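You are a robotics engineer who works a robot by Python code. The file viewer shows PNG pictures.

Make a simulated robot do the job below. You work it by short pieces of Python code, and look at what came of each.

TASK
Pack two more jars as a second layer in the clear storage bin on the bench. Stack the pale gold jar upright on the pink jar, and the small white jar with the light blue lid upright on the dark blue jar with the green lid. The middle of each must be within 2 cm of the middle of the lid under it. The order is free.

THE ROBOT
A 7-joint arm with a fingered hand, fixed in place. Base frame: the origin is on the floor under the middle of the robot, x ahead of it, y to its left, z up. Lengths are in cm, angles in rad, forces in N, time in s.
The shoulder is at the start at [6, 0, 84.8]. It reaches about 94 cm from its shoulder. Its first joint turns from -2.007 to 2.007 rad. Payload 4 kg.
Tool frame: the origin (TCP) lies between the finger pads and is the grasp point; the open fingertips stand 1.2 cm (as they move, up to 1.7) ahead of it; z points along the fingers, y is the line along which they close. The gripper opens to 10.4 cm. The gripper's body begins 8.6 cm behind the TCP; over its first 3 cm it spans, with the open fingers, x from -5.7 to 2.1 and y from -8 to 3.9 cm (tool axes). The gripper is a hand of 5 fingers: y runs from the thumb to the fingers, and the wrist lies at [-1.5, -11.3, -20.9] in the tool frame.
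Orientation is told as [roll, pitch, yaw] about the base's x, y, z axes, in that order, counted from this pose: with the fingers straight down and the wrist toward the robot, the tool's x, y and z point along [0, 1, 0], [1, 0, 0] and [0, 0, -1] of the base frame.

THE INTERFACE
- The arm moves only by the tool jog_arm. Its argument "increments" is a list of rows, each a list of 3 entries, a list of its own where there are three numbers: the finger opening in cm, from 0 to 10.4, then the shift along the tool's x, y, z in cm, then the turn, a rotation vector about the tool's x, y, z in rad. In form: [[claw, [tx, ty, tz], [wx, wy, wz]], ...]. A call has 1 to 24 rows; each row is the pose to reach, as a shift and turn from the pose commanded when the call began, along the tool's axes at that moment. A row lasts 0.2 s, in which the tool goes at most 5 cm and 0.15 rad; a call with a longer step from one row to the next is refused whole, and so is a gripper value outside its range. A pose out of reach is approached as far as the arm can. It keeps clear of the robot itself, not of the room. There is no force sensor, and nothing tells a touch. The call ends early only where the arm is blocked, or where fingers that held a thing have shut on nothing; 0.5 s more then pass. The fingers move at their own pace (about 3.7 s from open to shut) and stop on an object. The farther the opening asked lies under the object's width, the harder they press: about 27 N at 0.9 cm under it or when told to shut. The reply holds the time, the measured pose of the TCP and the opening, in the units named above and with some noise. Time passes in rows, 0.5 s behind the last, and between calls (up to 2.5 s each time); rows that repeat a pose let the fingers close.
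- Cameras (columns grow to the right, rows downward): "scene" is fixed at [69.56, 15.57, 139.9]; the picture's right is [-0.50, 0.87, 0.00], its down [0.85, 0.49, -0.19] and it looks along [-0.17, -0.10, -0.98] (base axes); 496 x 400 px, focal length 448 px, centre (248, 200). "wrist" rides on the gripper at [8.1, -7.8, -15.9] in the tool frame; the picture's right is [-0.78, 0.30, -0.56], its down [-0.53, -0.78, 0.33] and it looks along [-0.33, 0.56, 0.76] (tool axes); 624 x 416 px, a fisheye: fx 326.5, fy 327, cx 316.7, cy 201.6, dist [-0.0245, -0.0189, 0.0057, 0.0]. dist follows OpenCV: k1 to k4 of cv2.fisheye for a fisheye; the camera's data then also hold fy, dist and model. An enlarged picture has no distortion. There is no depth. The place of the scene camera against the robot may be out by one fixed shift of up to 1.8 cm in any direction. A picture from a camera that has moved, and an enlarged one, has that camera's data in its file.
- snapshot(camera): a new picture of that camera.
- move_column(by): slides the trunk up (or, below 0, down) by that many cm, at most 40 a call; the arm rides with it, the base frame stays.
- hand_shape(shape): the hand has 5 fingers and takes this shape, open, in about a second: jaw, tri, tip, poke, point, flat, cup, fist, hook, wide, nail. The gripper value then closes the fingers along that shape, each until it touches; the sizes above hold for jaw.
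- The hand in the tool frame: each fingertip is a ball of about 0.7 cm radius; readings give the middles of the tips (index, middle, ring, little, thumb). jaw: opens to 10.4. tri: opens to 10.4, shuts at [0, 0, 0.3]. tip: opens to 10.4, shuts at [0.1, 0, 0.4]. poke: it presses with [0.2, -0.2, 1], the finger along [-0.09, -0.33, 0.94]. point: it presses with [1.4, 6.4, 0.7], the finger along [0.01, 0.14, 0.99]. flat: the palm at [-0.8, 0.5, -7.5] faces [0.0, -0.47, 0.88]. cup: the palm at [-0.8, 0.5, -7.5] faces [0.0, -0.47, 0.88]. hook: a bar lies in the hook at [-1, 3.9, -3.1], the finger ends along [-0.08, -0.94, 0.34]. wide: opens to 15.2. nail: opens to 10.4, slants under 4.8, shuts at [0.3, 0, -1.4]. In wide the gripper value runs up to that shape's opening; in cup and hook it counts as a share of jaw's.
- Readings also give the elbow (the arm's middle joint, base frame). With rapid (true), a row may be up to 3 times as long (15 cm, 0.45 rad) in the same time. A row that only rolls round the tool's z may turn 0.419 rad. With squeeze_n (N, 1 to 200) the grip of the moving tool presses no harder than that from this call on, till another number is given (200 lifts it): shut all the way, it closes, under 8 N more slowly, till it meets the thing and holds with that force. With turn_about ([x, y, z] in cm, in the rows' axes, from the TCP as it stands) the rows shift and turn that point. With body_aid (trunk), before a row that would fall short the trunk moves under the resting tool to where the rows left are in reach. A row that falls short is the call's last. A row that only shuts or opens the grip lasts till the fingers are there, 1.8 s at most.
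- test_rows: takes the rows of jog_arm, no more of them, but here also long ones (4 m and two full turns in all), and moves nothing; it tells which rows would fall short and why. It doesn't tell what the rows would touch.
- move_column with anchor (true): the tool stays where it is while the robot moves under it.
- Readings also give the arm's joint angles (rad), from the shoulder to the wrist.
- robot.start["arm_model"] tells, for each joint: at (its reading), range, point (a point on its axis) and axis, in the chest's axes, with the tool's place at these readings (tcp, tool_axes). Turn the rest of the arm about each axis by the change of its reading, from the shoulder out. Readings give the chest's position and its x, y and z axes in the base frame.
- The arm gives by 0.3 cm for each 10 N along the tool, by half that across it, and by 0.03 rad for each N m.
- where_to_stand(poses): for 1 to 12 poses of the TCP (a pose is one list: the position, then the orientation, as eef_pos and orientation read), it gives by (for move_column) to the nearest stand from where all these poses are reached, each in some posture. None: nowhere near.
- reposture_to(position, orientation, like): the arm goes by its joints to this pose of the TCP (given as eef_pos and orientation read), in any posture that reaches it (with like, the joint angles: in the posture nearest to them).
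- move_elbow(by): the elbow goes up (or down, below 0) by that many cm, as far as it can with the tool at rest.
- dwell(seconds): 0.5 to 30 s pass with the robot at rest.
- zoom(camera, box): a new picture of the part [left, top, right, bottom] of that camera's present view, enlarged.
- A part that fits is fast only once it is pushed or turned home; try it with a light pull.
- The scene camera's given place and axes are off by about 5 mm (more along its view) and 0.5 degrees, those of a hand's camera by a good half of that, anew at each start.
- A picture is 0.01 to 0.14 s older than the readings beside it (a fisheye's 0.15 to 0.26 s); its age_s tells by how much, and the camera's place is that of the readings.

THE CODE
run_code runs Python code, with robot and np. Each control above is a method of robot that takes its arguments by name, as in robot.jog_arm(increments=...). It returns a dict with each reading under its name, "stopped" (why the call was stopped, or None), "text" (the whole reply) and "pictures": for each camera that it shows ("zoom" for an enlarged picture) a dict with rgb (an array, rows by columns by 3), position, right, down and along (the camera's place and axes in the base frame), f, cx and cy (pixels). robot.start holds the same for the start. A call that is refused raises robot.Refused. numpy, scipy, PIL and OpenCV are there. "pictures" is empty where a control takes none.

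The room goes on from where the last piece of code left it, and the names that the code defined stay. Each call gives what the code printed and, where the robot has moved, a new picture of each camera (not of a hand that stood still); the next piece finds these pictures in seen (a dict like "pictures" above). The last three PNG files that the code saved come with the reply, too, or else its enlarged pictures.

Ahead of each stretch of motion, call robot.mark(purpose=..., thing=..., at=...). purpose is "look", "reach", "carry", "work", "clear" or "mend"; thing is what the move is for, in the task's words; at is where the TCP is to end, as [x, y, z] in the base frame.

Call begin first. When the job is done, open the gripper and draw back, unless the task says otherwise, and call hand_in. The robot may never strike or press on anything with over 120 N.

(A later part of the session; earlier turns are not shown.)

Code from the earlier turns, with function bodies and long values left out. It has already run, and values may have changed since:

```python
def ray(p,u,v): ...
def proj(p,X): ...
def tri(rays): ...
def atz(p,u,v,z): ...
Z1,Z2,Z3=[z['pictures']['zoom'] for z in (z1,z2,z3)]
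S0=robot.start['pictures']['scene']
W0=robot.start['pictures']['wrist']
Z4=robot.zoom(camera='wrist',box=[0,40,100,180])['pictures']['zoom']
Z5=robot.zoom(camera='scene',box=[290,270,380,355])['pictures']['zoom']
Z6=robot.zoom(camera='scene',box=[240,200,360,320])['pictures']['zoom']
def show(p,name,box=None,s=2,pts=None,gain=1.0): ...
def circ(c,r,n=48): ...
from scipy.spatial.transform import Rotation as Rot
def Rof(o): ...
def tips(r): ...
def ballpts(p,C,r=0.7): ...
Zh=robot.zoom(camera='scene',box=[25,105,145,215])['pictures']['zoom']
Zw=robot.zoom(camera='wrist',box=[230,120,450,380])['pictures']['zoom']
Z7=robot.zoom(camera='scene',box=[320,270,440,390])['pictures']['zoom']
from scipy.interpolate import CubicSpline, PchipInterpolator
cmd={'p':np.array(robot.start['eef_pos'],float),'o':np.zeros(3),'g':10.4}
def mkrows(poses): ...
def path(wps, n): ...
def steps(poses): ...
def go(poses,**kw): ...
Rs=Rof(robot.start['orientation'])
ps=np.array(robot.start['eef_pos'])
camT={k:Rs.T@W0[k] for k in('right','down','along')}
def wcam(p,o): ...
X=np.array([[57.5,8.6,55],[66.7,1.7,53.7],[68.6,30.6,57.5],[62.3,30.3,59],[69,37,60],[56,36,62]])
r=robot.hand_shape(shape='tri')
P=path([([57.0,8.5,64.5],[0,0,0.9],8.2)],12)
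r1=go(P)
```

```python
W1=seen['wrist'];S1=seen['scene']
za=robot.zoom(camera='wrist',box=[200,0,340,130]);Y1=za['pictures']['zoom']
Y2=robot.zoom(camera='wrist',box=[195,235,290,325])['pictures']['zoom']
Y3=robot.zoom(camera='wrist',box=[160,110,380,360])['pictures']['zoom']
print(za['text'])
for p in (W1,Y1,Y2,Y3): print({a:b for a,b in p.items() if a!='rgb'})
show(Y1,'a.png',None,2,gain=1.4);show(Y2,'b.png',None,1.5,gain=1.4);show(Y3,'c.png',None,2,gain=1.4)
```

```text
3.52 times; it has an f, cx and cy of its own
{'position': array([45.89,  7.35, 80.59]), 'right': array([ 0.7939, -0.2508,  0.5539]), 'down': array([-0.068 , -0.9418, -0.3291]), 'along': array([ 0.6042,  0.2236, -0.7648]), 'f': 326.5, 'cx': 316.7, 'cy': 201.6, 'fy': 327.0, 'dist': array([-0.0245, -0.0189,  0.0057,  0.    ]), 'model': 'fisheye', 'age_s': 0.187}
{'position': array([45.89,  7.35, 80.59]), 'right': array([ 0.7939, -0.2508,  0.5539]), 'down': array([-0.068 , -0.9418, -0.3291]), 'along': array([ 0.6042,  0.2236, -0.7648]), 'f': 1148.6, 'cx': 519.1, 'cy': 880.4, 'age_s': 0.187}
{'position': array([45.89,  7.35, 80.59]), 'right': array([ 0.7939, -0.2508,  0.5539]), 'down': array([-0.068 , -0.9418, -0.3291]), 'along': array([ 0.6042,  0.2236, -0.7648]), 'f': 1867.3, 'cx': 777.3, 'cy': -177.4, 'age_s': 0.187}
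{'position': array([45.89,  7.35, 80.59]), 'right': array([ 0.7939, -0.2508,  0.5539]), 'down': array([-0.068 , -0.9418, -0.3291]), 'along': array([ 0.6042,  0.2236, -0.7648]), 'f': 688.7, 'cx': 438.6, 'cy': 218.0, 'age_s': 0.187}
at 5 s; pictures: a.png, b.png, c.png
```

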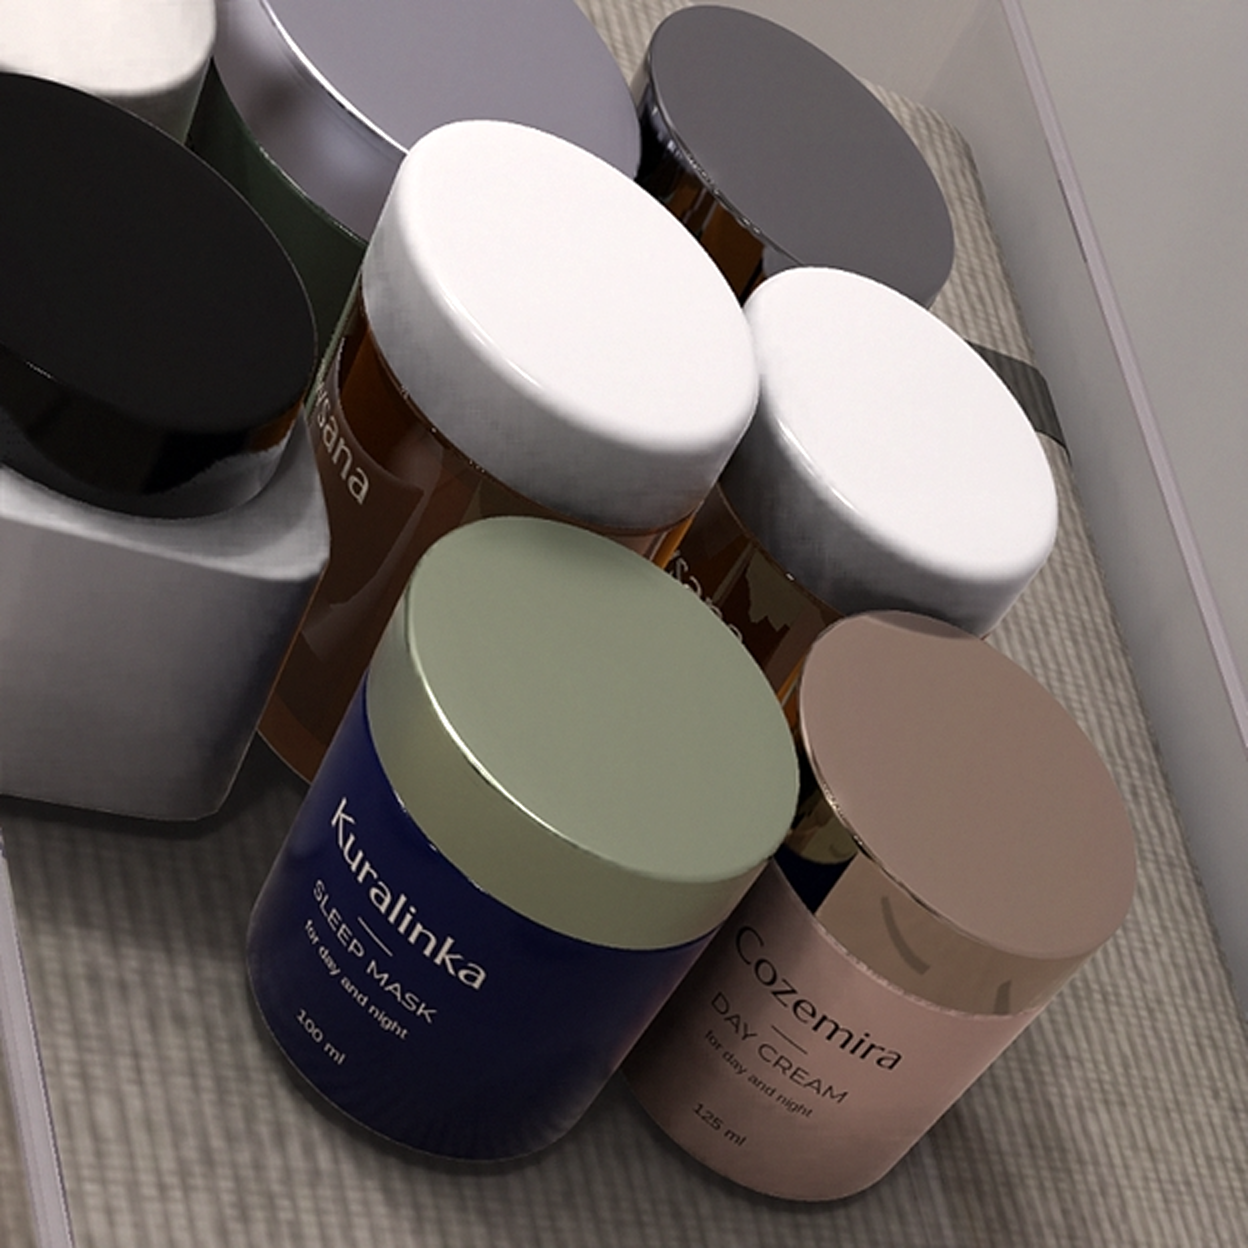

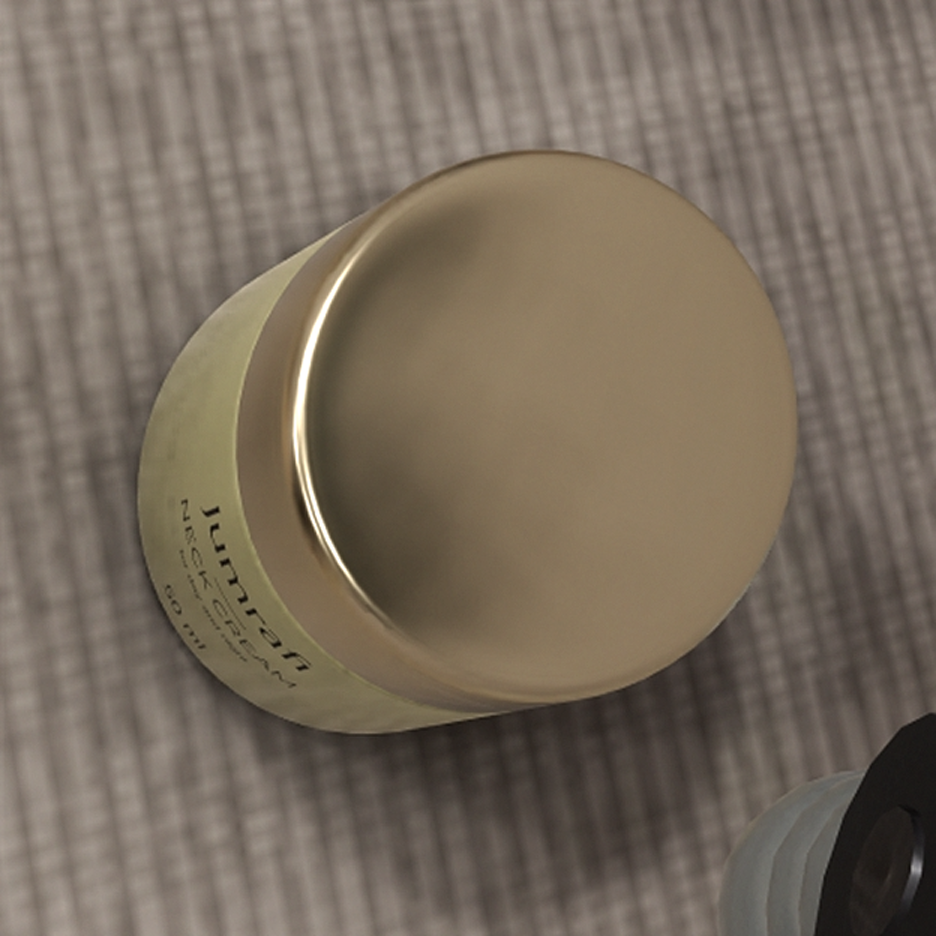

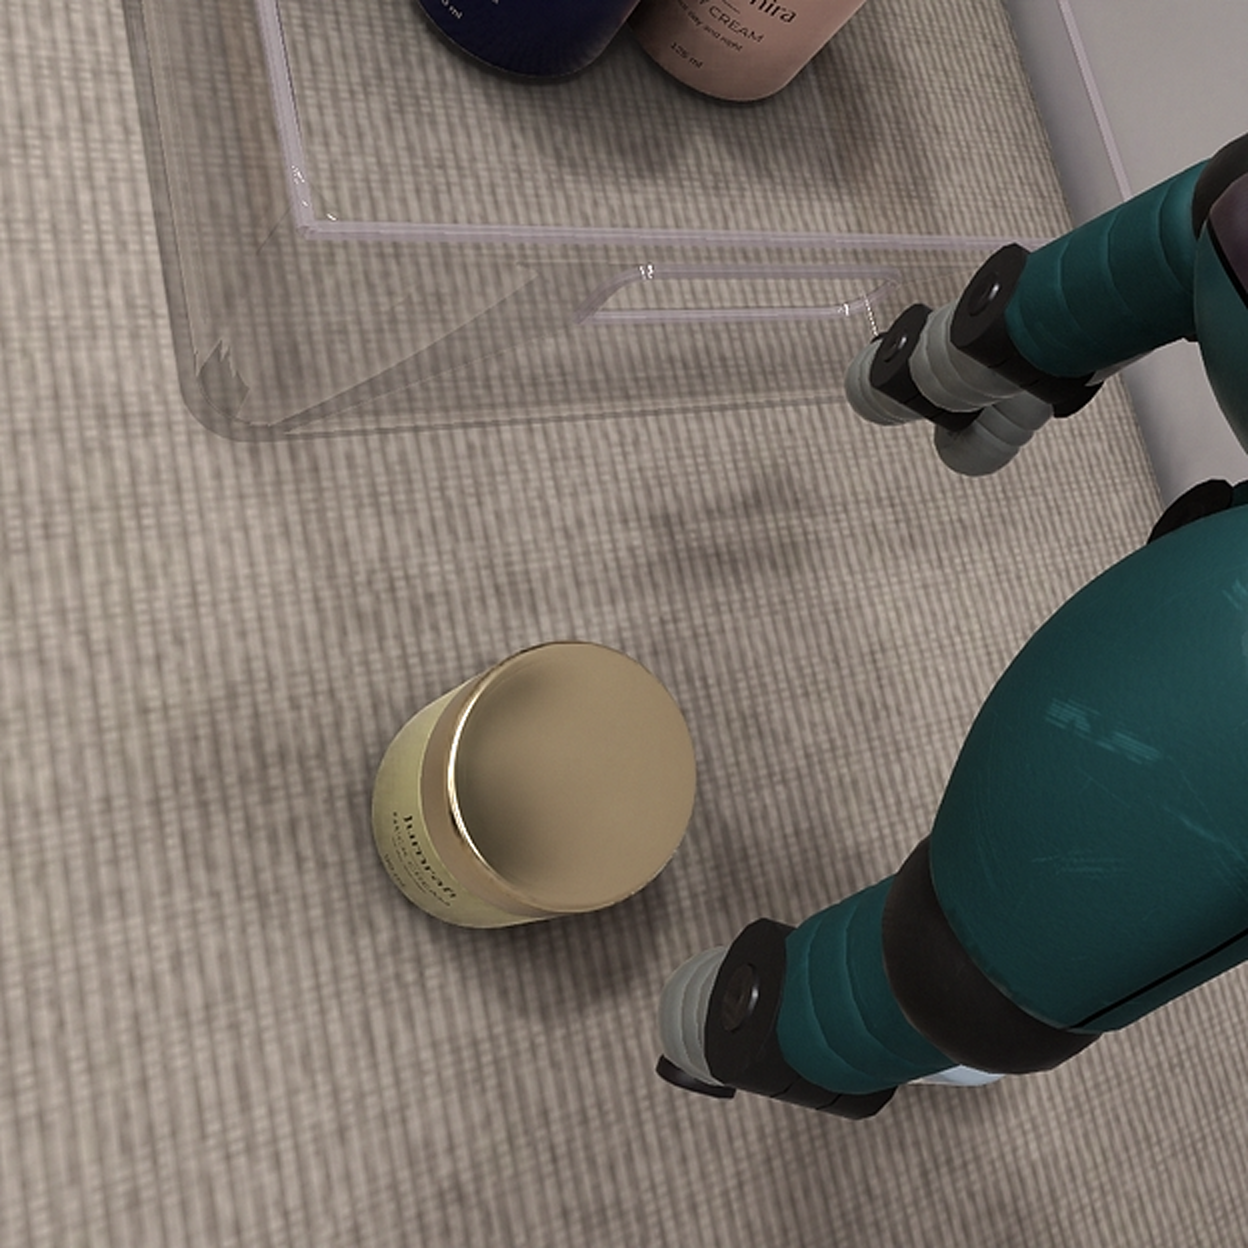

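```python
from scipy.optimize import least_squares
def px(l,s=1,off=(0,0)): return np.array(l,float)/s+np.array(off)
OBS=[] # (circle name, picture, cam kind, pts)
def ob(n,p,k,l,s=1,off=(0,0)): OBS.append((n,p,k,px(l,s,off)))
ob('green_t',Y1,'w',[(405,600),(430,548),(500,517),(600,535),(700,600),(770,690),(799,780),(770,855),(700,882),(600,860),(500,790),(440,710)],2)
ob('green_b',Y1,'w',[(248,940),(265,1020),(330,1100),(400,1145),(470,1162),(540,1145)],2)
ob('pink_t',Y1,'w',[(800,690),(825,630),(890,610),(980,638),(1070,720),(1125,810),(1137,880),(1105,940),(1040,958),(950,925),(860,840),(815,760)],2)
ob('pink_b',Y1,'w',[(625,1080),(680,1145),(750,1188),(810,1200),(870,1180)],2)
ob('w1_t',Y1,'w',[(405,160),(480,120),(570,142),(660,205),(730,290),(760,380),(403,245),(463,330),(535,395),(615,442),(700,448)],2)
ob('w2_t',Y1,'w',[(750,300),(810,267),(900,292),(980,360),(1040,450),(1057,520),(760,405),(803,475),(865,536),(960,583)],2)
ob('blk_t',Y1,'w',[(0,73),(100,97),(200,160),(280,250),(316,340),(130,415),(40,375),(240,428)],2)
ob('gold_t',Y2,'w',[(550,150),(660,180),(750,265),(797,400),(775,545),(700,645),(580,700),(292,420),(322,286),(343,589),(440,178)],1.5)
ob('gold_b',Y2,'w',[(138,500),(150,410),(160,610),(220,685),(300,725),(370,734)],1.5)
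ob('gold_t',Z2,'s',[(706,184),(826,300),(588,305),(706,420),(790,218),(622,220),(623,386),(790,386)],2)
ob('blue_t',Z2,'s',[(220,427),(119,527),(320,527),(220,627),(150,455),(291,456),(149,597),(290,598)],2)
ob('gold_b',Z2,'s',[(700,453),(640,437),(780,425),(600,390)],2)
ob('blue_b',Z2,'s',[(230,638),(329,540),(300,610),(190,628)],2)
ob('gold_t',Z3,'w',[(47,298),(80,230),(150,185),(240,168),(320,185),(365,240),(340,305),(270,355),(170,379),(90,360)],2,(170,170))
ob('gold_b',Z3,'w',[(402,275),(385,325),(330,365),(250,390)],2,(170,170))
ob('blue_t',Z3,'w',[(653,120),(680,75),(735,55),(790,75),(806,115),(780,160),(720,178),(670,160)],2,(170,170))
ob('blue_b',Z3,'w',[(725,197),(680,185),(775,182)],2,(170,170))
ob('pink_t',Z4,'w',[(0,285),(130,265),(280,285),(400,345),(452,410),(400,465),(270,480),(130,465),(30,425)],3,(0,330))
ob('pink_b',Z4,'w',[(604,590),(570,635),(470,657),(370,648)],3,(0,330))
ob('green_t',Z4,'w',[(0,425),(70,465),(107,520),(70,575),(0,602)],3,(0,330))
ob('green_b',Z4,'w',[(352,700),(310,760),(200,792),(80,790)],3,(0,330))
ob('green_t',Z7,'s',[(235,52),(350,165),(240,280),(126,165),(318,85),(320,245),(160,245),(160,82)],2)
ob('pink_t',Z7,'s',[(125,255),(244,372),(125,492),(7,372),(210,290),(210,455),(42,455),(42,290)],2)
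ob('w1_t',Z7,'s',[(447,191),(560,303),(447,416),(338,303),(527,224),(527,383)],2)
ob('w2_t',Z7,'s',[(345,392),(463,515),(345,636),(225,515),(430,430),(430,600)],2)
ob('blk_t',Z7,'s',[(430,85),(635,85),(533,188),(460,157),(605,157)],2)
T0=tips(robot.start);T1=tips(r1)
PTS=[(T0[0],Zw,'w',px((436,211),1.6)),(T0[1],Zw,'w',px((496,255),1.6)),(T0[2],Zw,'w',px((565,288),1.6)),(T0[4],Zw,'w',px((255,815),1.6)),
     (T1[0],Y3,'w',px((888,383),2)),(T1[1],Y3,'w',px((976,432),2)),
     (T0[0],Zh,'s',px((466,692),2)),(T0[4],Zh,'s',px((775,172),2))]
FEAT=[[(S0,'s',(117,255)),(W0,'w',(226,222))],[(S0,'s',(193,133)),(W0,'w',(143,403))]]
init={'gold':[57.5,8.6,55,2.6,50.5,2.6],'blue':[66.7,1.7,53.7,2.2,50.5,2.2],'pink':[68.6,30.6,57.5,3.3,50.7,3.3],'green':[62,30,58.5,3.1,50.7,3.1],'w1':[62.5,37,61,3,50.7,3],'w2':[69,37,59,3.2,50.7,3.2],'blk':[56,36,61,2.8,50.7,2.8]}
names=list(init)
def corr(p,k,x):
    e=x[0:6] if k=='w' else x[6:12]
    A=np.stack([p['right'],p['down'],p['along']],1)
    B=A@Rot.from_rotvec(e[3:]).as_matrix()
    q=dict(p);q['position']=p['position']+A@e[:3];q['right'],q['down'],q['along']=B.T
    return q
def res(x,wt=1.0):
    J={n:x[12+6*i:18+6*i] for i,n in enumerate(names)};out=[]
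    for n,p,k,pts in OBS:
        q=corr(p,k,x);j=J[n[:-2]];z,rr=(j[2],j[3]) if n[-1]=='t' else (j[4],j[5])
        D=np.outer((pts[:,0]-q['cx'])/q['f'],q['right'])+np.outer((pts[:,1]-q['cy'])/q['f'],q['down'])+q['along']
        X=q['position']+D*((z-q['position'][2])/D[:,2])[:,None]
        out+=list((np.linalg.norm(X[:,:2]-j[:2],axis=1)-rr)/0.12)
    for X,p,k,uv in PTS:
        o,d=ray(corr(p,k,x),*uv);out+=list(wt*np.cross(X-o,d)/0.2)
    for F in FEAT:
        out+=list(np.array(tri([ray(corr(p,k,x),*uv) for p,k,uv in F])[1])/0.2)
    out+=list(x[0:3]/0.3)+list(x[3:6]/0.005)+list(x[6:9]/1.0)+list(x[9:12]/0.009)
    for n in names:
        out.append((J[n][5]-J[n][3]+0.03)/0.06)
        out.append((J[n][4]-J['gold'][4]-(0 if n in('gold','blue') else 0.25))/0.2)
    return np.array(out)
x0=np.r_[np.zeros(12),np.concatenate([init[n] for n in names])]
for wt in (0,1):
    s=least_squares(res,x0,args=(wt,));xs=s.x
    print('wt',wt,'cost',s.cost,len(s.fun),'\n',xs[:6].round(3),xs[6:12].round(3))
    sd=np.sqrt(np.diag(np.linalg.inv(s.jac.T@s.jac)))
    for i,n in enumerate(names):print(n,xs[12+6*i:18+6*i].round(2),sd[12+6*i:15+6*i].round(2))
J={n:xs[12+6*i:18+6*i] for i,n in enumerate(names)}
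C=lambda p,k:corr(p,k,xs)
print('near corner',tri([ray(C(Z6,'s'),268,34),ray(C(Y3,'w'),305/2,230/2)]))
print('far corner',tri([ray(C(Z6,'s'),95,358),ray(C(Z4,'w'),295,517)]))
```

```text
wt 0 cost 111.23810558154739 239 
 [ 0.153  0.369 -0.105 -0.003  0.004 -0.004] [-0.402  0.04   0.458  0.001 -0.001 -0.002]
gold [57.39  8.13 54.25  2.63 49.06  2.64] [0.17 0.2  0.43]
blue [66.79  1.24 52.39  2.18 49.06  2.16] [0.23 0.19 0.52]
pink [68.55 30.12 57.03  3.16 49.38  3.13] [0.29 0.38 0.4 ]
green [62.18 30.21 56.91  3.02 49.25  3.  ] [0.25 0.38 0.4 ]
w1 [62.62 36.5  58.15  2.86 49.31  2.83] [0.27 0.43 0.39]
w2 [68.75 36.7  57.54  3.07 49.31  3.04] [0.31 0.44 0.4 ]
blk [47.54 22.16 81.14 15.94 49.31 15.91] [0.59 0.51 0.53]
wt 1 cost 114.23572907744354 239 
 [-0.042  0.437  0.235 -0.002  0.003 -0.004] [-0.706  0.598  0.521  0.005  0.003 -0.004]
gold [57.48  8.23 53.71  2.64 48.5   2.65] [0.13 0.09 0.26]
blue [66.94  1.32 51.78  2.2  48.49  2.17] [0.15 0.09 0.35]
pink [68.69 30.32 56.52  3.17 48.83  3.15] [0.22 0.19 0.23]
green [62.28 30.41 56.4   3.04 48.71  3.01] [0.2  0.19 0.23]
w1 [62.73 36.73 57.67  2.88 48.75  2.85] [0.22 0.23 0.22]
w2 [68.89 36.93 57.04  3.09 48.75  3.06] [0.25 0.23 0.23]
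blk [47.73 22.27 80.75 16.   48.75 15.97] [0.56 0.46 0.47]
near corner (array([52.42094659, 17.38144043, 59.04024563]), [np.float64(0.04144288312823311), np.float64(0.04144288312824525)])
far corner (array([72.12331744, 17.75429982, 59.5589472 ]), [np.float64(0.01681365211945414), np.float64(0.016813652119442205)])
at 5 s; pictures: none, as the robot has not moved
```

```python
def res(x,wt=1.0,dbg=False):
    J={n:x[12+6*i:18+6*i] for i,n in enumerate(names)};out=[]
    for n,p,k,pts in OBS:
        q=corr(p,k,x);j=J[n[:-2]];z,rr=(j[2],j[3]) if n[-1]=='t' else (j[4],j[5])
        D=np.outer((pts[:,0]-q['cx'])/q['f'],q['right'])+np.outer((pts[:,1]-q['cy'])/q['f'],q['down'])+q['along']
        X=q['position']+D*((z-q['position'][2])/D[:,2])[:,None]
        e=np.linalg.norm(X[:,:2]-j[:2],axis=1)-rr
        if dbg: print(n,k,e.round(2))
        out+=list(e/(np.linalg.norm(X-q['position'],axis=1)*(0.003 if k=='w' else 0.0013)))
    for X,p,k,uv in PTS:
        o,d=ray(corr(p,k,x),*uv);out+=list(wt*np.cross(X-o,d)/0.2)
        if dbg: print('tip',k,np.linalg.norm(np.cross(X-o,d)).round(2))
    for F in FEAT:
        out+=list(np.array(tri([ray(corr(p,k,x),*uv) for p,k,uv in F])[1])/0.2)
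    out+=list(x[0:3]/0.3)+list(x[3:6]/0.005)+list(x[6:9]/1.0)+list(x[9:12]/0.009)
    for n in names:
        out.append((J[n][5]-J[n][3]+0.03)/0.06)
        out.append((J[n][4]-J['gold'][4]-(0 if n in('gold','blue') else 0.25))/0.2)
    return np.array(out)
init['blk']=[55.5,35.5,57,2.7,49.5,2.7]
x0=np.r_[np.zeros(12),np.concatenate([init[n] for n in names])]
for wt in (0,1):
    s=least_squares(res,x0,args=(wt,),x_scale='jac');xs=s.x
    print('wt',wt,'cost',s.cost,len(s.fun),'\n',xs[:6].round(3),xs[6:12].round(3))
    sd=np.sqrt(np.diag(np.linalg.inv(s.jac.T@s.jac)))
    for i,n in enumerate(names):print(n,xs[12+6*i:18+6*i].round(2),sd[12+6*i:15+6*i].round(2))
_=res(xs,1,True)
J={n:xs[12+6*i:18+6*i] for i,n in enumerate(names)}
print('near corner',tri([ray(C(Z6,'s'),268,34),ray(C(Y3,'w'),305/2,230/2)]))
print('far corner',tri([ray(C(Z6,'s'),95,358),ray(C(Z4,'w'),295,517)]))
print('rim',[atz(C(Z5,'s'),u,v,59.4).round(2) for u,v in((0,265),(235,400))],[atz(C(Y1,'w'),u/2,v/2,59.4).round(2) for u,v in((1240,720),(1012,0))])
allc=np.vstack([circ([j[0],j[1],j[2]],j[3]) for j in J.values()]+[circ([j[0],j[1],j[4]],j[5]) for j in J.values()])
show(Y1,'a.png',None,1.5,proj(C(Y1,'w'),allc),gain=1.4);show(Y2,'b.png',None,1.2,proj(C(Y2,'w'),allc),gain=1.4)
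```

```text
wt 0 cost 14.106183139928609 239 
 [ 0.163  0.208  0.062 -0.001  0.001 -0.003] [-0.541  0.161 -0.337 -0.001  0.002 -0.002]
gold [57.59  8.4  53.82  2.66 48.57  2.67] [0.17 0.2  0.43]
blue [67.11  1.43 51.98  2.21 48.58  2.18] [0.24 0.19 0.53]
pink [68.88 30.67 56.64  3.19 48.89  3.16] [0.29 0.39 0.4 ]
green [62.44 30.78 56.51  3.06 48.78  3.04] [0.25 0.39 0.4 ]
w1 [62.9  37.15 57.8   2.91 48.82  2.88] [0.28 0.44 0.39]
w2 [69.11 37.36 57.15  3.12 48.82  3.09] [0.31 0.45 0.4 ]
blk [56.37 36.88 56.08  2.85 48.82  2.82] [0.25 0.44 0.4 ]
wt 1 cost 16.95760590745538 239 
 [-0.037  0.433  0.33  -0.001  0.002 -0.002] [-0.706  0.495  0.217  0.002  0.003 -0.003]
gold [57.57  8.3  53.52  2.65 48.31  2.67] [0.13 0.09 0.25]
blue [67.06  1.35 51.64  2.2  48.31  2.18] [0.15 0.09 0.36]
pink [68.84 30.49 56.36  3.18 48.64  3.15] [0.22 0.19 0.23]
green [62.42 30.6  56.23  3.05 48.52  3.03] [0.2  0.19 0.23]
w1 [62.88 36.94 57.52  2.9  48.56  2.87] [0.22 0.23 0.23]
w2 [69.07 37.15 56.88  3.11 48.56  3.08] [0.24 0.23 0.23]
blk [56.37 36.68 55.81  2.84 48.56  2.81] [0.2  0.24 0.24]
green_t w [ 0.05  0.01 -0.01 -0.   -0.02 -0.05  0.01  0.02  0.03  0.02 -0.03 -0.07]
green_b w [-0.02 -0.03 -0.05  0.    0.03 -0.02]
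pink_t w [ 0.04  0.05  0.04  0.05 -0.07  0.01  0.06  0.04  0.08  0.06 -0.02 -0.02]
pink_b w [-0.03 -0.05 -0.02  0.    0.01]
w1_t w [-0.04 -0.04  0.02 -0.01 -0.04 -0.03  0.08 -0.04 -0.05  0.02 -0.08]
w2_t w [-0.05 -0.01  0.09 -0.01 -0.08 -0.07 -0.05 -0.01  0.03 -0.  ]
blk_t w [-0.01  0.04 -0.   -0.04  0.02 -0.02  0.01  0.01]
gold_t w [ 0.01  0.01 -0.02 -0.02  0.    0.01  0.02 -0.01  0.03 -0.02 -0.02]
gold_b w [-0.03  0.01  0.02  0.02  0.01  0.02]
gold_t s [-0.02 -0.02 -0.06 -0.03 -0.02 -0.05 -0.04 -0.04]
blue_t s [ 0.01  0.03  0.01  0.02  0.04 -0.   -0.02  0.04]
gold_b s [ 0.    0.08 -0.01  0.05]
blue_b s [ 0.02 -0.05 -0.03  0.03]
gold_t w [ 0.04  0.03  0.03  0.    0.01  0.07  0.   -0.03  0.02  0.01]
gold_b w [-0.04  0.02 -0.06  0.04]
blue_t w [ 0.01 -0.06  0.01 -0.01 -0.07 -0.08 -0.03  0.04]
blue_b w [0.   0.02 0.04]
pink_t w [ 0.09  0.08  0.09 -0.09  0.11  0.11 -0.07  0.02 -0.04]
pink_b w [ 0.06  0.1  -0.   -0.03]
green_t w [-0.02 -0.04  0.    0.   -0.05]
green_b w [-0.05  0.07  0.11  0.07]
green_t s [-0.03  0.01  0.02  0.01  0.08 -0.01  0.03 -0.04]
pink_t s [-0.09  0.04 -0.11 -0.01  0.04 -0.11 -0.06 -0.12]
w1_t s [-0.02  0.03  0.06  0.1   0.06 -0.05]
w2_t s [-0.03  0.02  0.02  0.08  0.05 -0.02]
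blk_t s [-0.04  0.04  0.01  0.05 -0.06]
tip w 0.1
tip w 0.14
tip w 0.18
tip w 0.04
tip w 0.13
tip w 0.13
tip s 0.05
tip s 0.14
near corner (array([52.48867551, 17.49300341, 58.89910587]), [np.float64(0.026279565226444358), np.float64(0.026279565226458666)])
far corner (array([72.2803046 , 17.85022939, 59.40442661]), [np.float64(0.011295633964138454), np.float64(0.011295633964138102)])
rim [array([72.59, 23.67, 59.4 ]), array([72.45, 33.37, 59.4 ])] [array([71.89, 30.  , 59.4 ]), array([71.94, 44.89, 59.4 ])]
at 5 s; pictures: a.png, b.png
```

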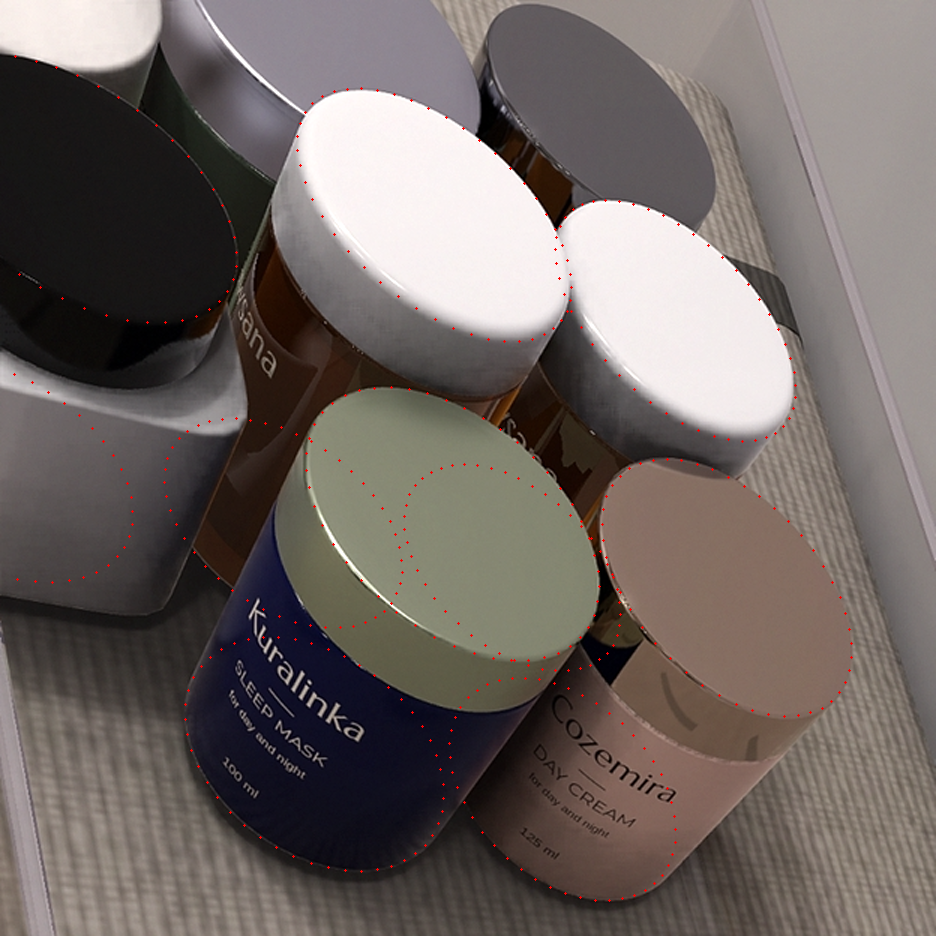

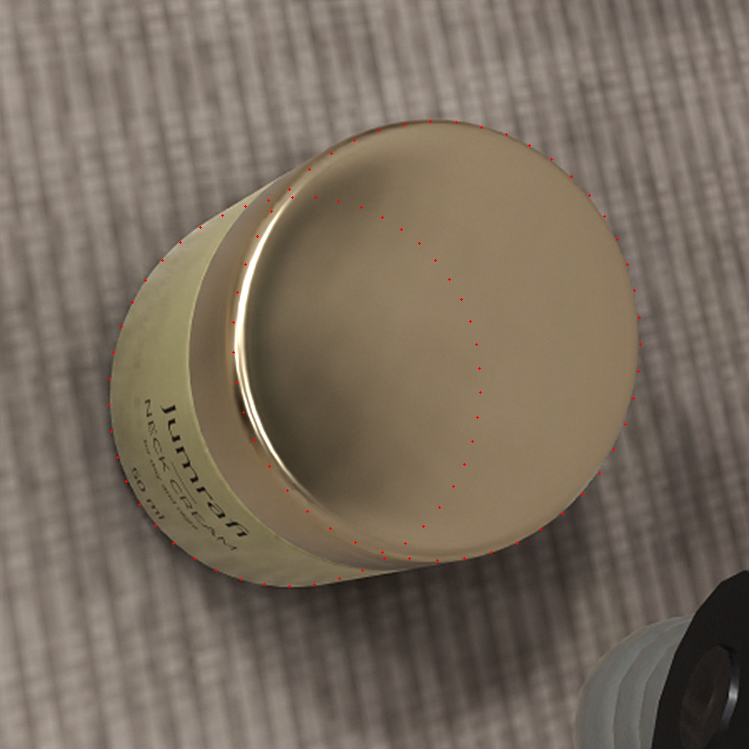

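```python
robot.mark(purpose='reach',thing='pale gold jar',at=[57.5,8.3,52.0])
P=path([([57.45,8.32,57.5],[0,0,0.9],7.8),([57.5,8.3,52.0],[0,0,0.9],7.4)],8);print(steps(P))
r2=go(P)
X2=robot.zoom(camera='wrist',box=[220,170,400,350])['pictures']['zoom']
j=J['gold']
show(X2,'a.png',None,1.6,np.vstack([proj(C(X2,'w'),np.vstack([circ(j[:3],j[3]),circ([j[0],j[1],j[4]],j[5])])),ballpts(C(X2,'w'),tips(r2))]),gain=1.4)
```

```text
(np.float64(2.393849661833932), np.float64(1.1102230246251565e-16))
stopped: None
t: 7.0
eef_pos: [57.46, 8.23, 52.15]
orientation: [0.001, 0.005, 0.898]
opening: 7.45
shape: tri
fingertips: [[0.92, 4.44, 0.43], [-0.9, 4.51, 0.4], [-2.51, -0.7, -5.55], [-3.74, -0.83, -6.2], [-0.05, -4.45, 0.32]]
joint angles: [0.559, 1.164, 0.714, 1.669, -0.298, 0.166, -0.925]
elbow: [33.33, -16.95, 98.61]
joints allow a turn about the tool's z of: [1.222, -2.793]
trunk travel left (down, up): [-42.8, 56.2]
chest position: [0.11, 0.03, 84.79]
chest axes: [[1.0, 0.0, -0.0018], [0.0, 1.0, -0.0002], [0.0018, 0.0002, 1.0]]
at 7 s; pictures: scene, wrist, a.png
```

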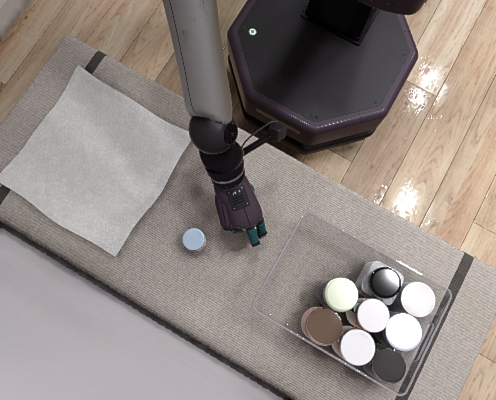

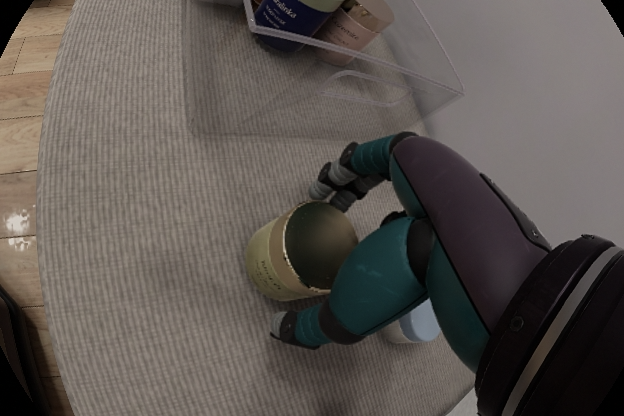

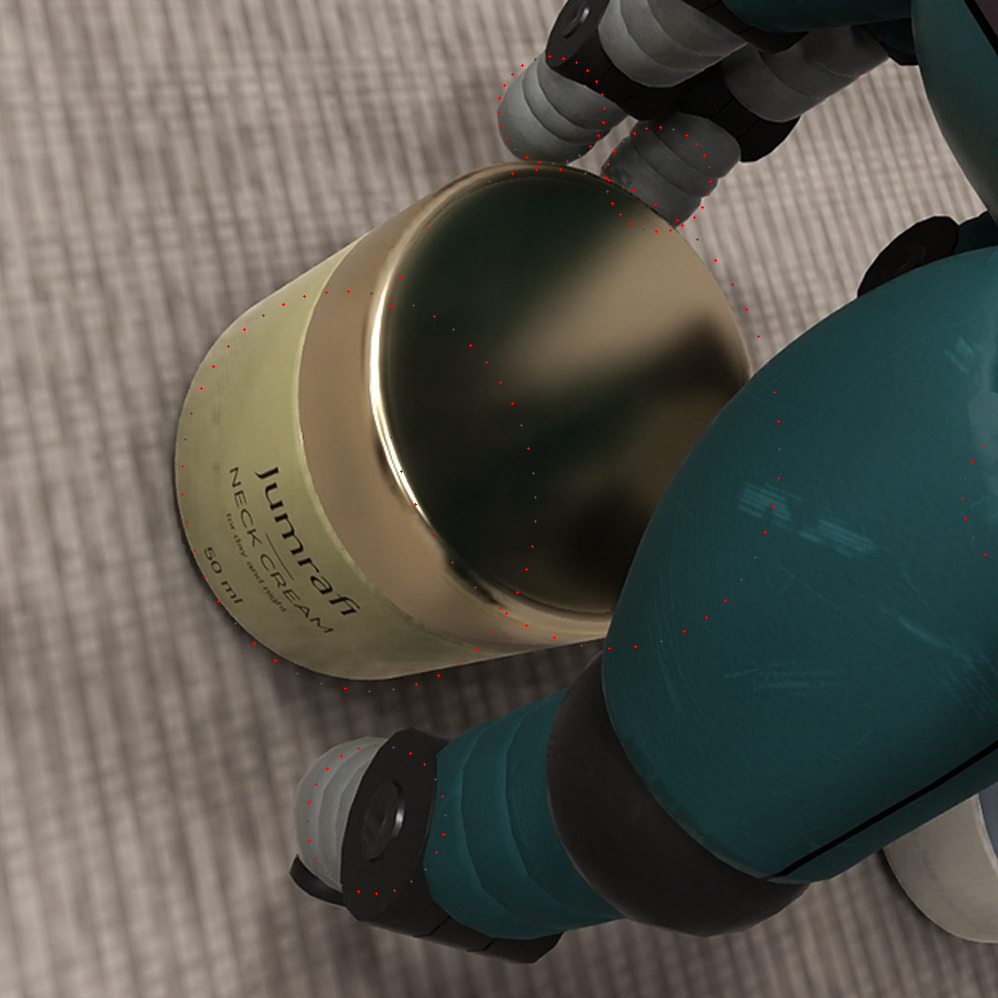

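```python
X2b=robot.zoom(camera='wrist',box=[370,285,450,355])['pictures']['zoom']
X2c=robot.zoom(camera='wrist',box=[240,0,410,90])['pictures']['zoom']
r3=go([(cmd['p'],cmd['o'],3.5)]*2,squeeze_n=14)
X3=robot.zoom(camera='wrist',box=[220,170,400,350])['pictures']['zoom']
show(X3,'a.png',None,1.6,np.vstack([proj(C(X3,'w'),np.vstack([circ(j[:3],j[3]),circ([j[0],j[1],j[4]],j[5])])),ballpts(C(X3,'w'),tips(r3))]),gain=1.4)
show(X2b,'b.png',None,1.5,gain=1.6);show(X2c,'c.png',None,2,gain=1.6)
```

```text
stopped: None
t: 8.7
eef_pos: [57.44, 8.21, 52.1]
orientation: [0.0, 0.004, 0.897]
opening: 4.61
shape: tri
fingertips: [[0.91, 3.03, 0.41], [-0.92, 3.05, 0.39], [-2.52, -0.69, -6.27], [-3.64, -0.83, -6.67], [0.05, -3.18, 0.31]]
joint angles: [0.559, 1.166, 0.714, 1.669, -0.298, 0.166, -0.925]
elbow: [33.33, -16.95, 98.61]
joints allow a turn about the tool's z of: [1.222, -2.793]
trunk travel left (down, up): [-42.8, 56.2]
chest position: [0.12, 0.03, 84.79]
chest axes: [[1.0, 0.0, -0.0019], [0.0, 1.0, -0.0002], [0.0019, 0.0002, 1.0]]
at 9 s; pictures: scene, wrist, a.png, b.png, c.png
```

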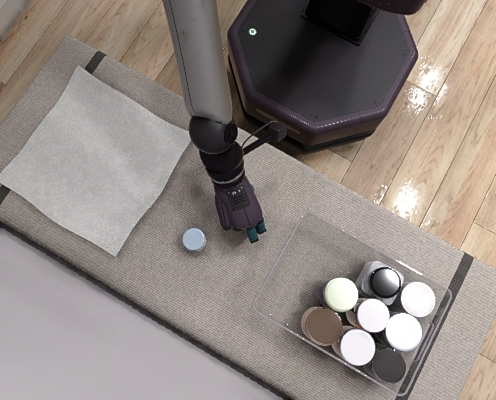

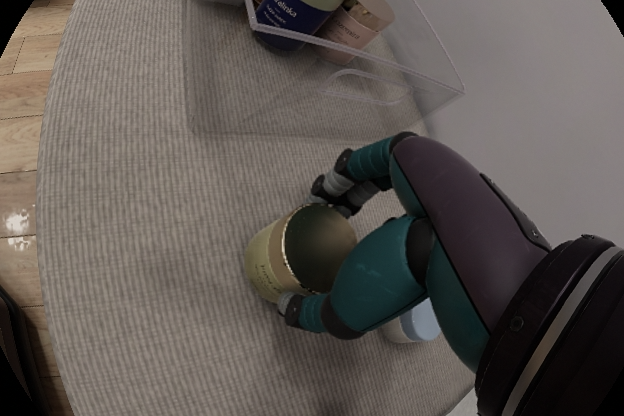

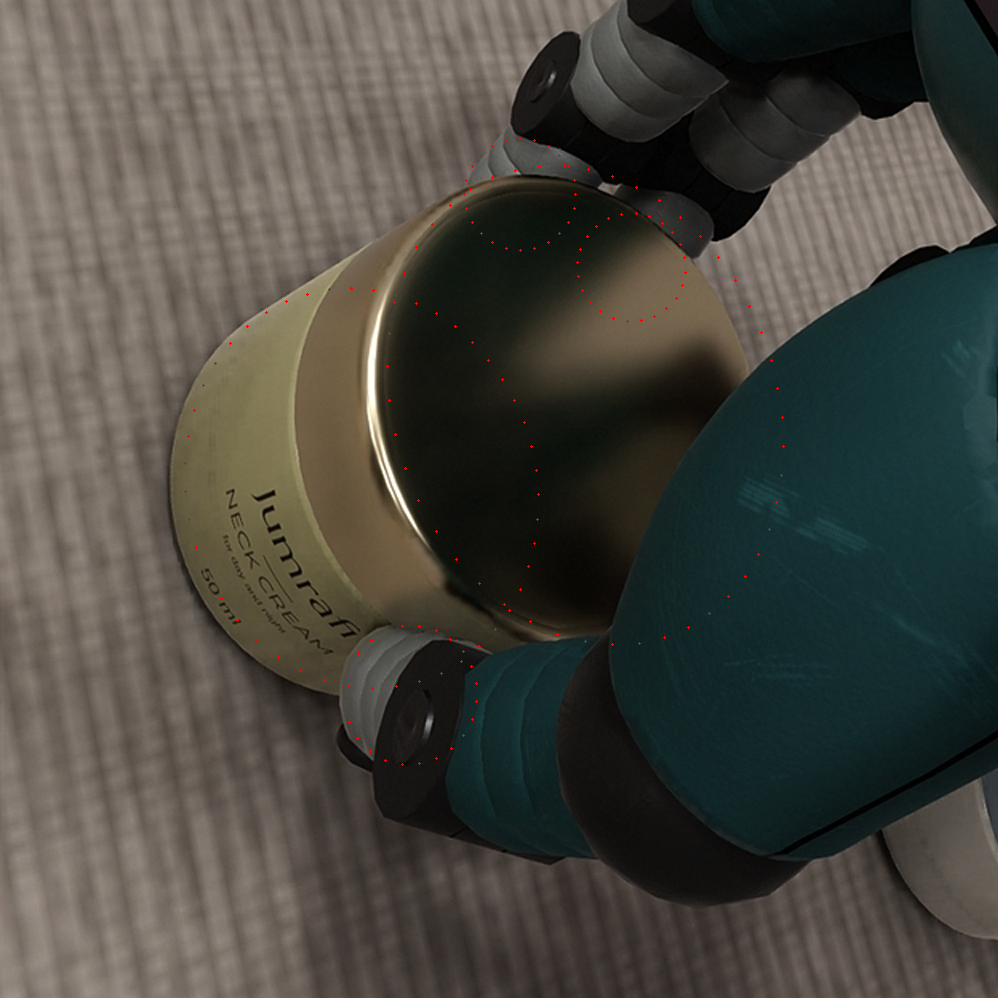

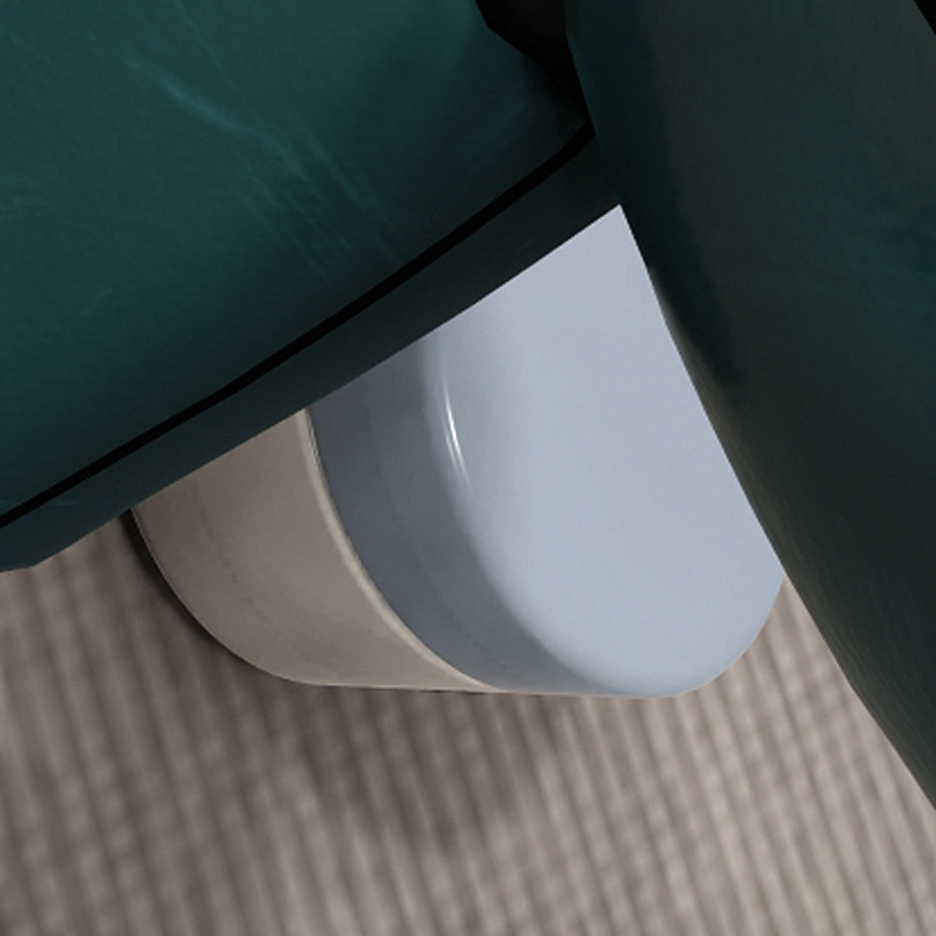

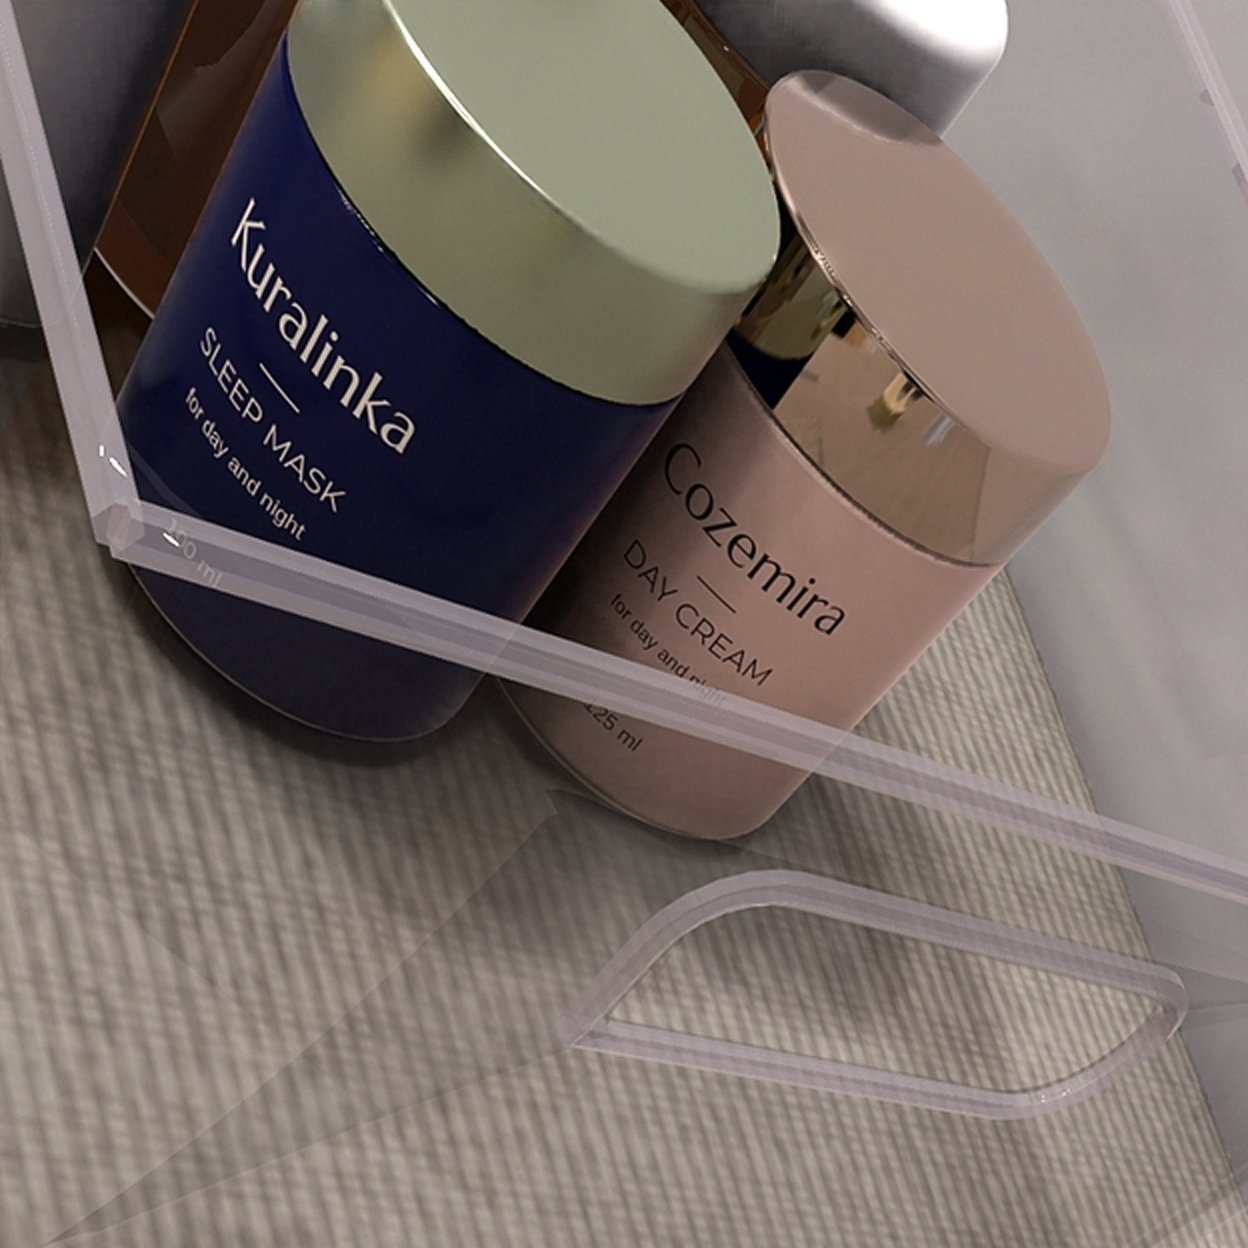

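```python
ob('gold_t',X2,'w',[(530,162),(620,186),(700,262),(750,365),(368,360),(385,270),(385,465),(430,545),(450,184)],1.6)
ob('gold_b',X2,'w',[(176,460),(190,378),(190,555),(240,630),(300,668),(360,680)],1.6)
ob('blue_t',X2b,'w',[(432,360),(447,450),(485,570),(560,665),(650,697),(730,668),(780,590)],1.5)
ob('blue_b',X2b,'w',[(133,512),(170,590),(225,648),(300,682)],1.5)
ob('green_t',X2c,'w',[(385,5),(445,90),(540,195),(640,268),(730,293),(778,240),(755,130),(665,0)],2)
ob('green_b',X2c,'w',[(130,570),(200,660),(300,725),(380,742),(435,728)],2)
ob('pink_t',X2c,'w',[(765,125),(810,69),(890,98),(1000,200),(1080,315),(1111,420),(1070,472),(980,440),(880,342),(795,225)],2)
ob('pink_b',X2c,'w',[(505,695),(570,770),(640,820),(710,840),(760,825)],2)
for wt in (0,1):
    s=least_squares(res,xs,args=(wt,),x_scale='jac');xs=s.x
    print('wt',wt,'cost',s.cost,len(s.fun),'\n',xs[:6].round(3),xs[6:12].round(3))
    for i,n in enumerate(names):print(n,xs[12+6*i:18+6*i].round(2))
J={n:xs[12+6*i:18+6*i] for i,n in enumerate(names)}
print('near corner',tri([ray(C(Z6,'s'),268,34),ray(C(Y3,'w'),305/2,230/2),ray(C(X2c,'w'),60,260)]))
assert abs(J['pink'][2]-56.5)<0.8 and abs(J['pink'][0]-68.8)<0.6
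tx,ty=J['pink'][0]-0.15,J['pink'][1]-0.1
robot.mark(purpose='carry',thing='pale gold jar',at=[float(tx),float(ty),60.2])
P=path([([57.5,8.5,59],[0,0,0.92],3.5),([58.8,11.5,65.0],[0,0,1.0],3.5),([64,21.5,66.2],[0,0,1.15],3.5),([tx-0.7,ty-1.2,65],[0,0,1.24],3.5),([tx,ty,62.8],[0,0,1.25],3.5)],20);print(steps(P))
r4=go(P)
X4=robot.zoom(camera='wrist',box=[220,170,400,350])['pictures']['zoom']
X4b=robot.zoom(camera='wrist',box=[130,150,370,390])['pictures']['zoom']
allc=np.vstack([circ([j[0],j[1],j[2]],j[3]) for j in J.values()])
show(X4,'a.png',None,1.6,gain=1.4);show(X4b,'b.png',None,2,proj(C(X4b,'w'),allc),gain=1.4)
```

```text
wt 0 cost 31.621423805751036 293 
 [ 0.235  0.202  0.149  0.003 -0.002 -0.   ] [-0.638  0.222 -0.818 -0.004  0.004 -0.004]
gold [57.77  8.65 53.45  2.69 48.29  2.72]
blue [67.39  1.65 51.66  2.21 48.26  2.19]
pink [69.15 31.14 56.4   3.26 48.65  3.22]
green [62.62 31.16 56.39  3.11 48.58  3.06]
w1 [63.09 37.6  57.67  2.94 48.54  2.91]
w2 [69.36 37.83 57.01  3.16 48.54  3.13]
blk [56.5  37.33 55.95  2.88 48.54  2.85]
wt 1 cost 36.16740506615362 293 
 [0.007 0.426 0.507 0.001 0.    0.002] [-0.69   0.192 -0.27  -0.005  0.004  0.   ]
gold [57.79  8.53 53.    2.68 47.85  2.71]
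blue [67.37  1.52 51.23  2.2  47.83  2.19]
pink [69.24 30.97 55.95  3.26 48.2   3.22]
green [62.73 31.02 55.93  3.11 48.13  3.06]
w1 [63.22 37.44 57.22  2.94 48.1   2.91]
w2 [69.48 37.64 56.57  3.15 48.1   3.12]
blk [56.63 37.19 55.5   2.88 48.1   2.85]
near corner (array([52.66483927, 17.78422482, 58.64343616]), [np.float64(0.03232672539976877), np.float64(0.055080661154339496), np.float64(0.048876355717387535)])
(np.float64(3.1928102117692956), np.float64(0.040254757525971074))
stopped: None
t: 13.8
eef_pos: [68.96, 30.76, 62.72]
orientation: [0.002, 0.003, 1.251]
opening: 4.61
shape: tri
fingertips: [[0.91, 3.03, 0.41], [-0.87, 2.87, 0.43], [-2.55, -0.56, -6.46], [-3.68, -0.55, -7.03], [0.05, -3.18, 0.31]]
joint angles: [-0.007, 1.286, 0.815, 0.845, -0.295, 0.787, -0.923]
elbow: [39.79, 0.16, 94.69]
joints allow a turn about the tool's z of: [2.269, -0.524]
trunk travel left (down, up): [-42.8, 56.2]
chest position: [0.19, 0.06, 84.75]
chest axes: [[1.0, 0.0, -0.0025], [0.0, 1.0, -0.0012], [0.0025, 0.0012, 1.0]]
at 14 s; pictures: scene, wrist, a.png, b.png
```

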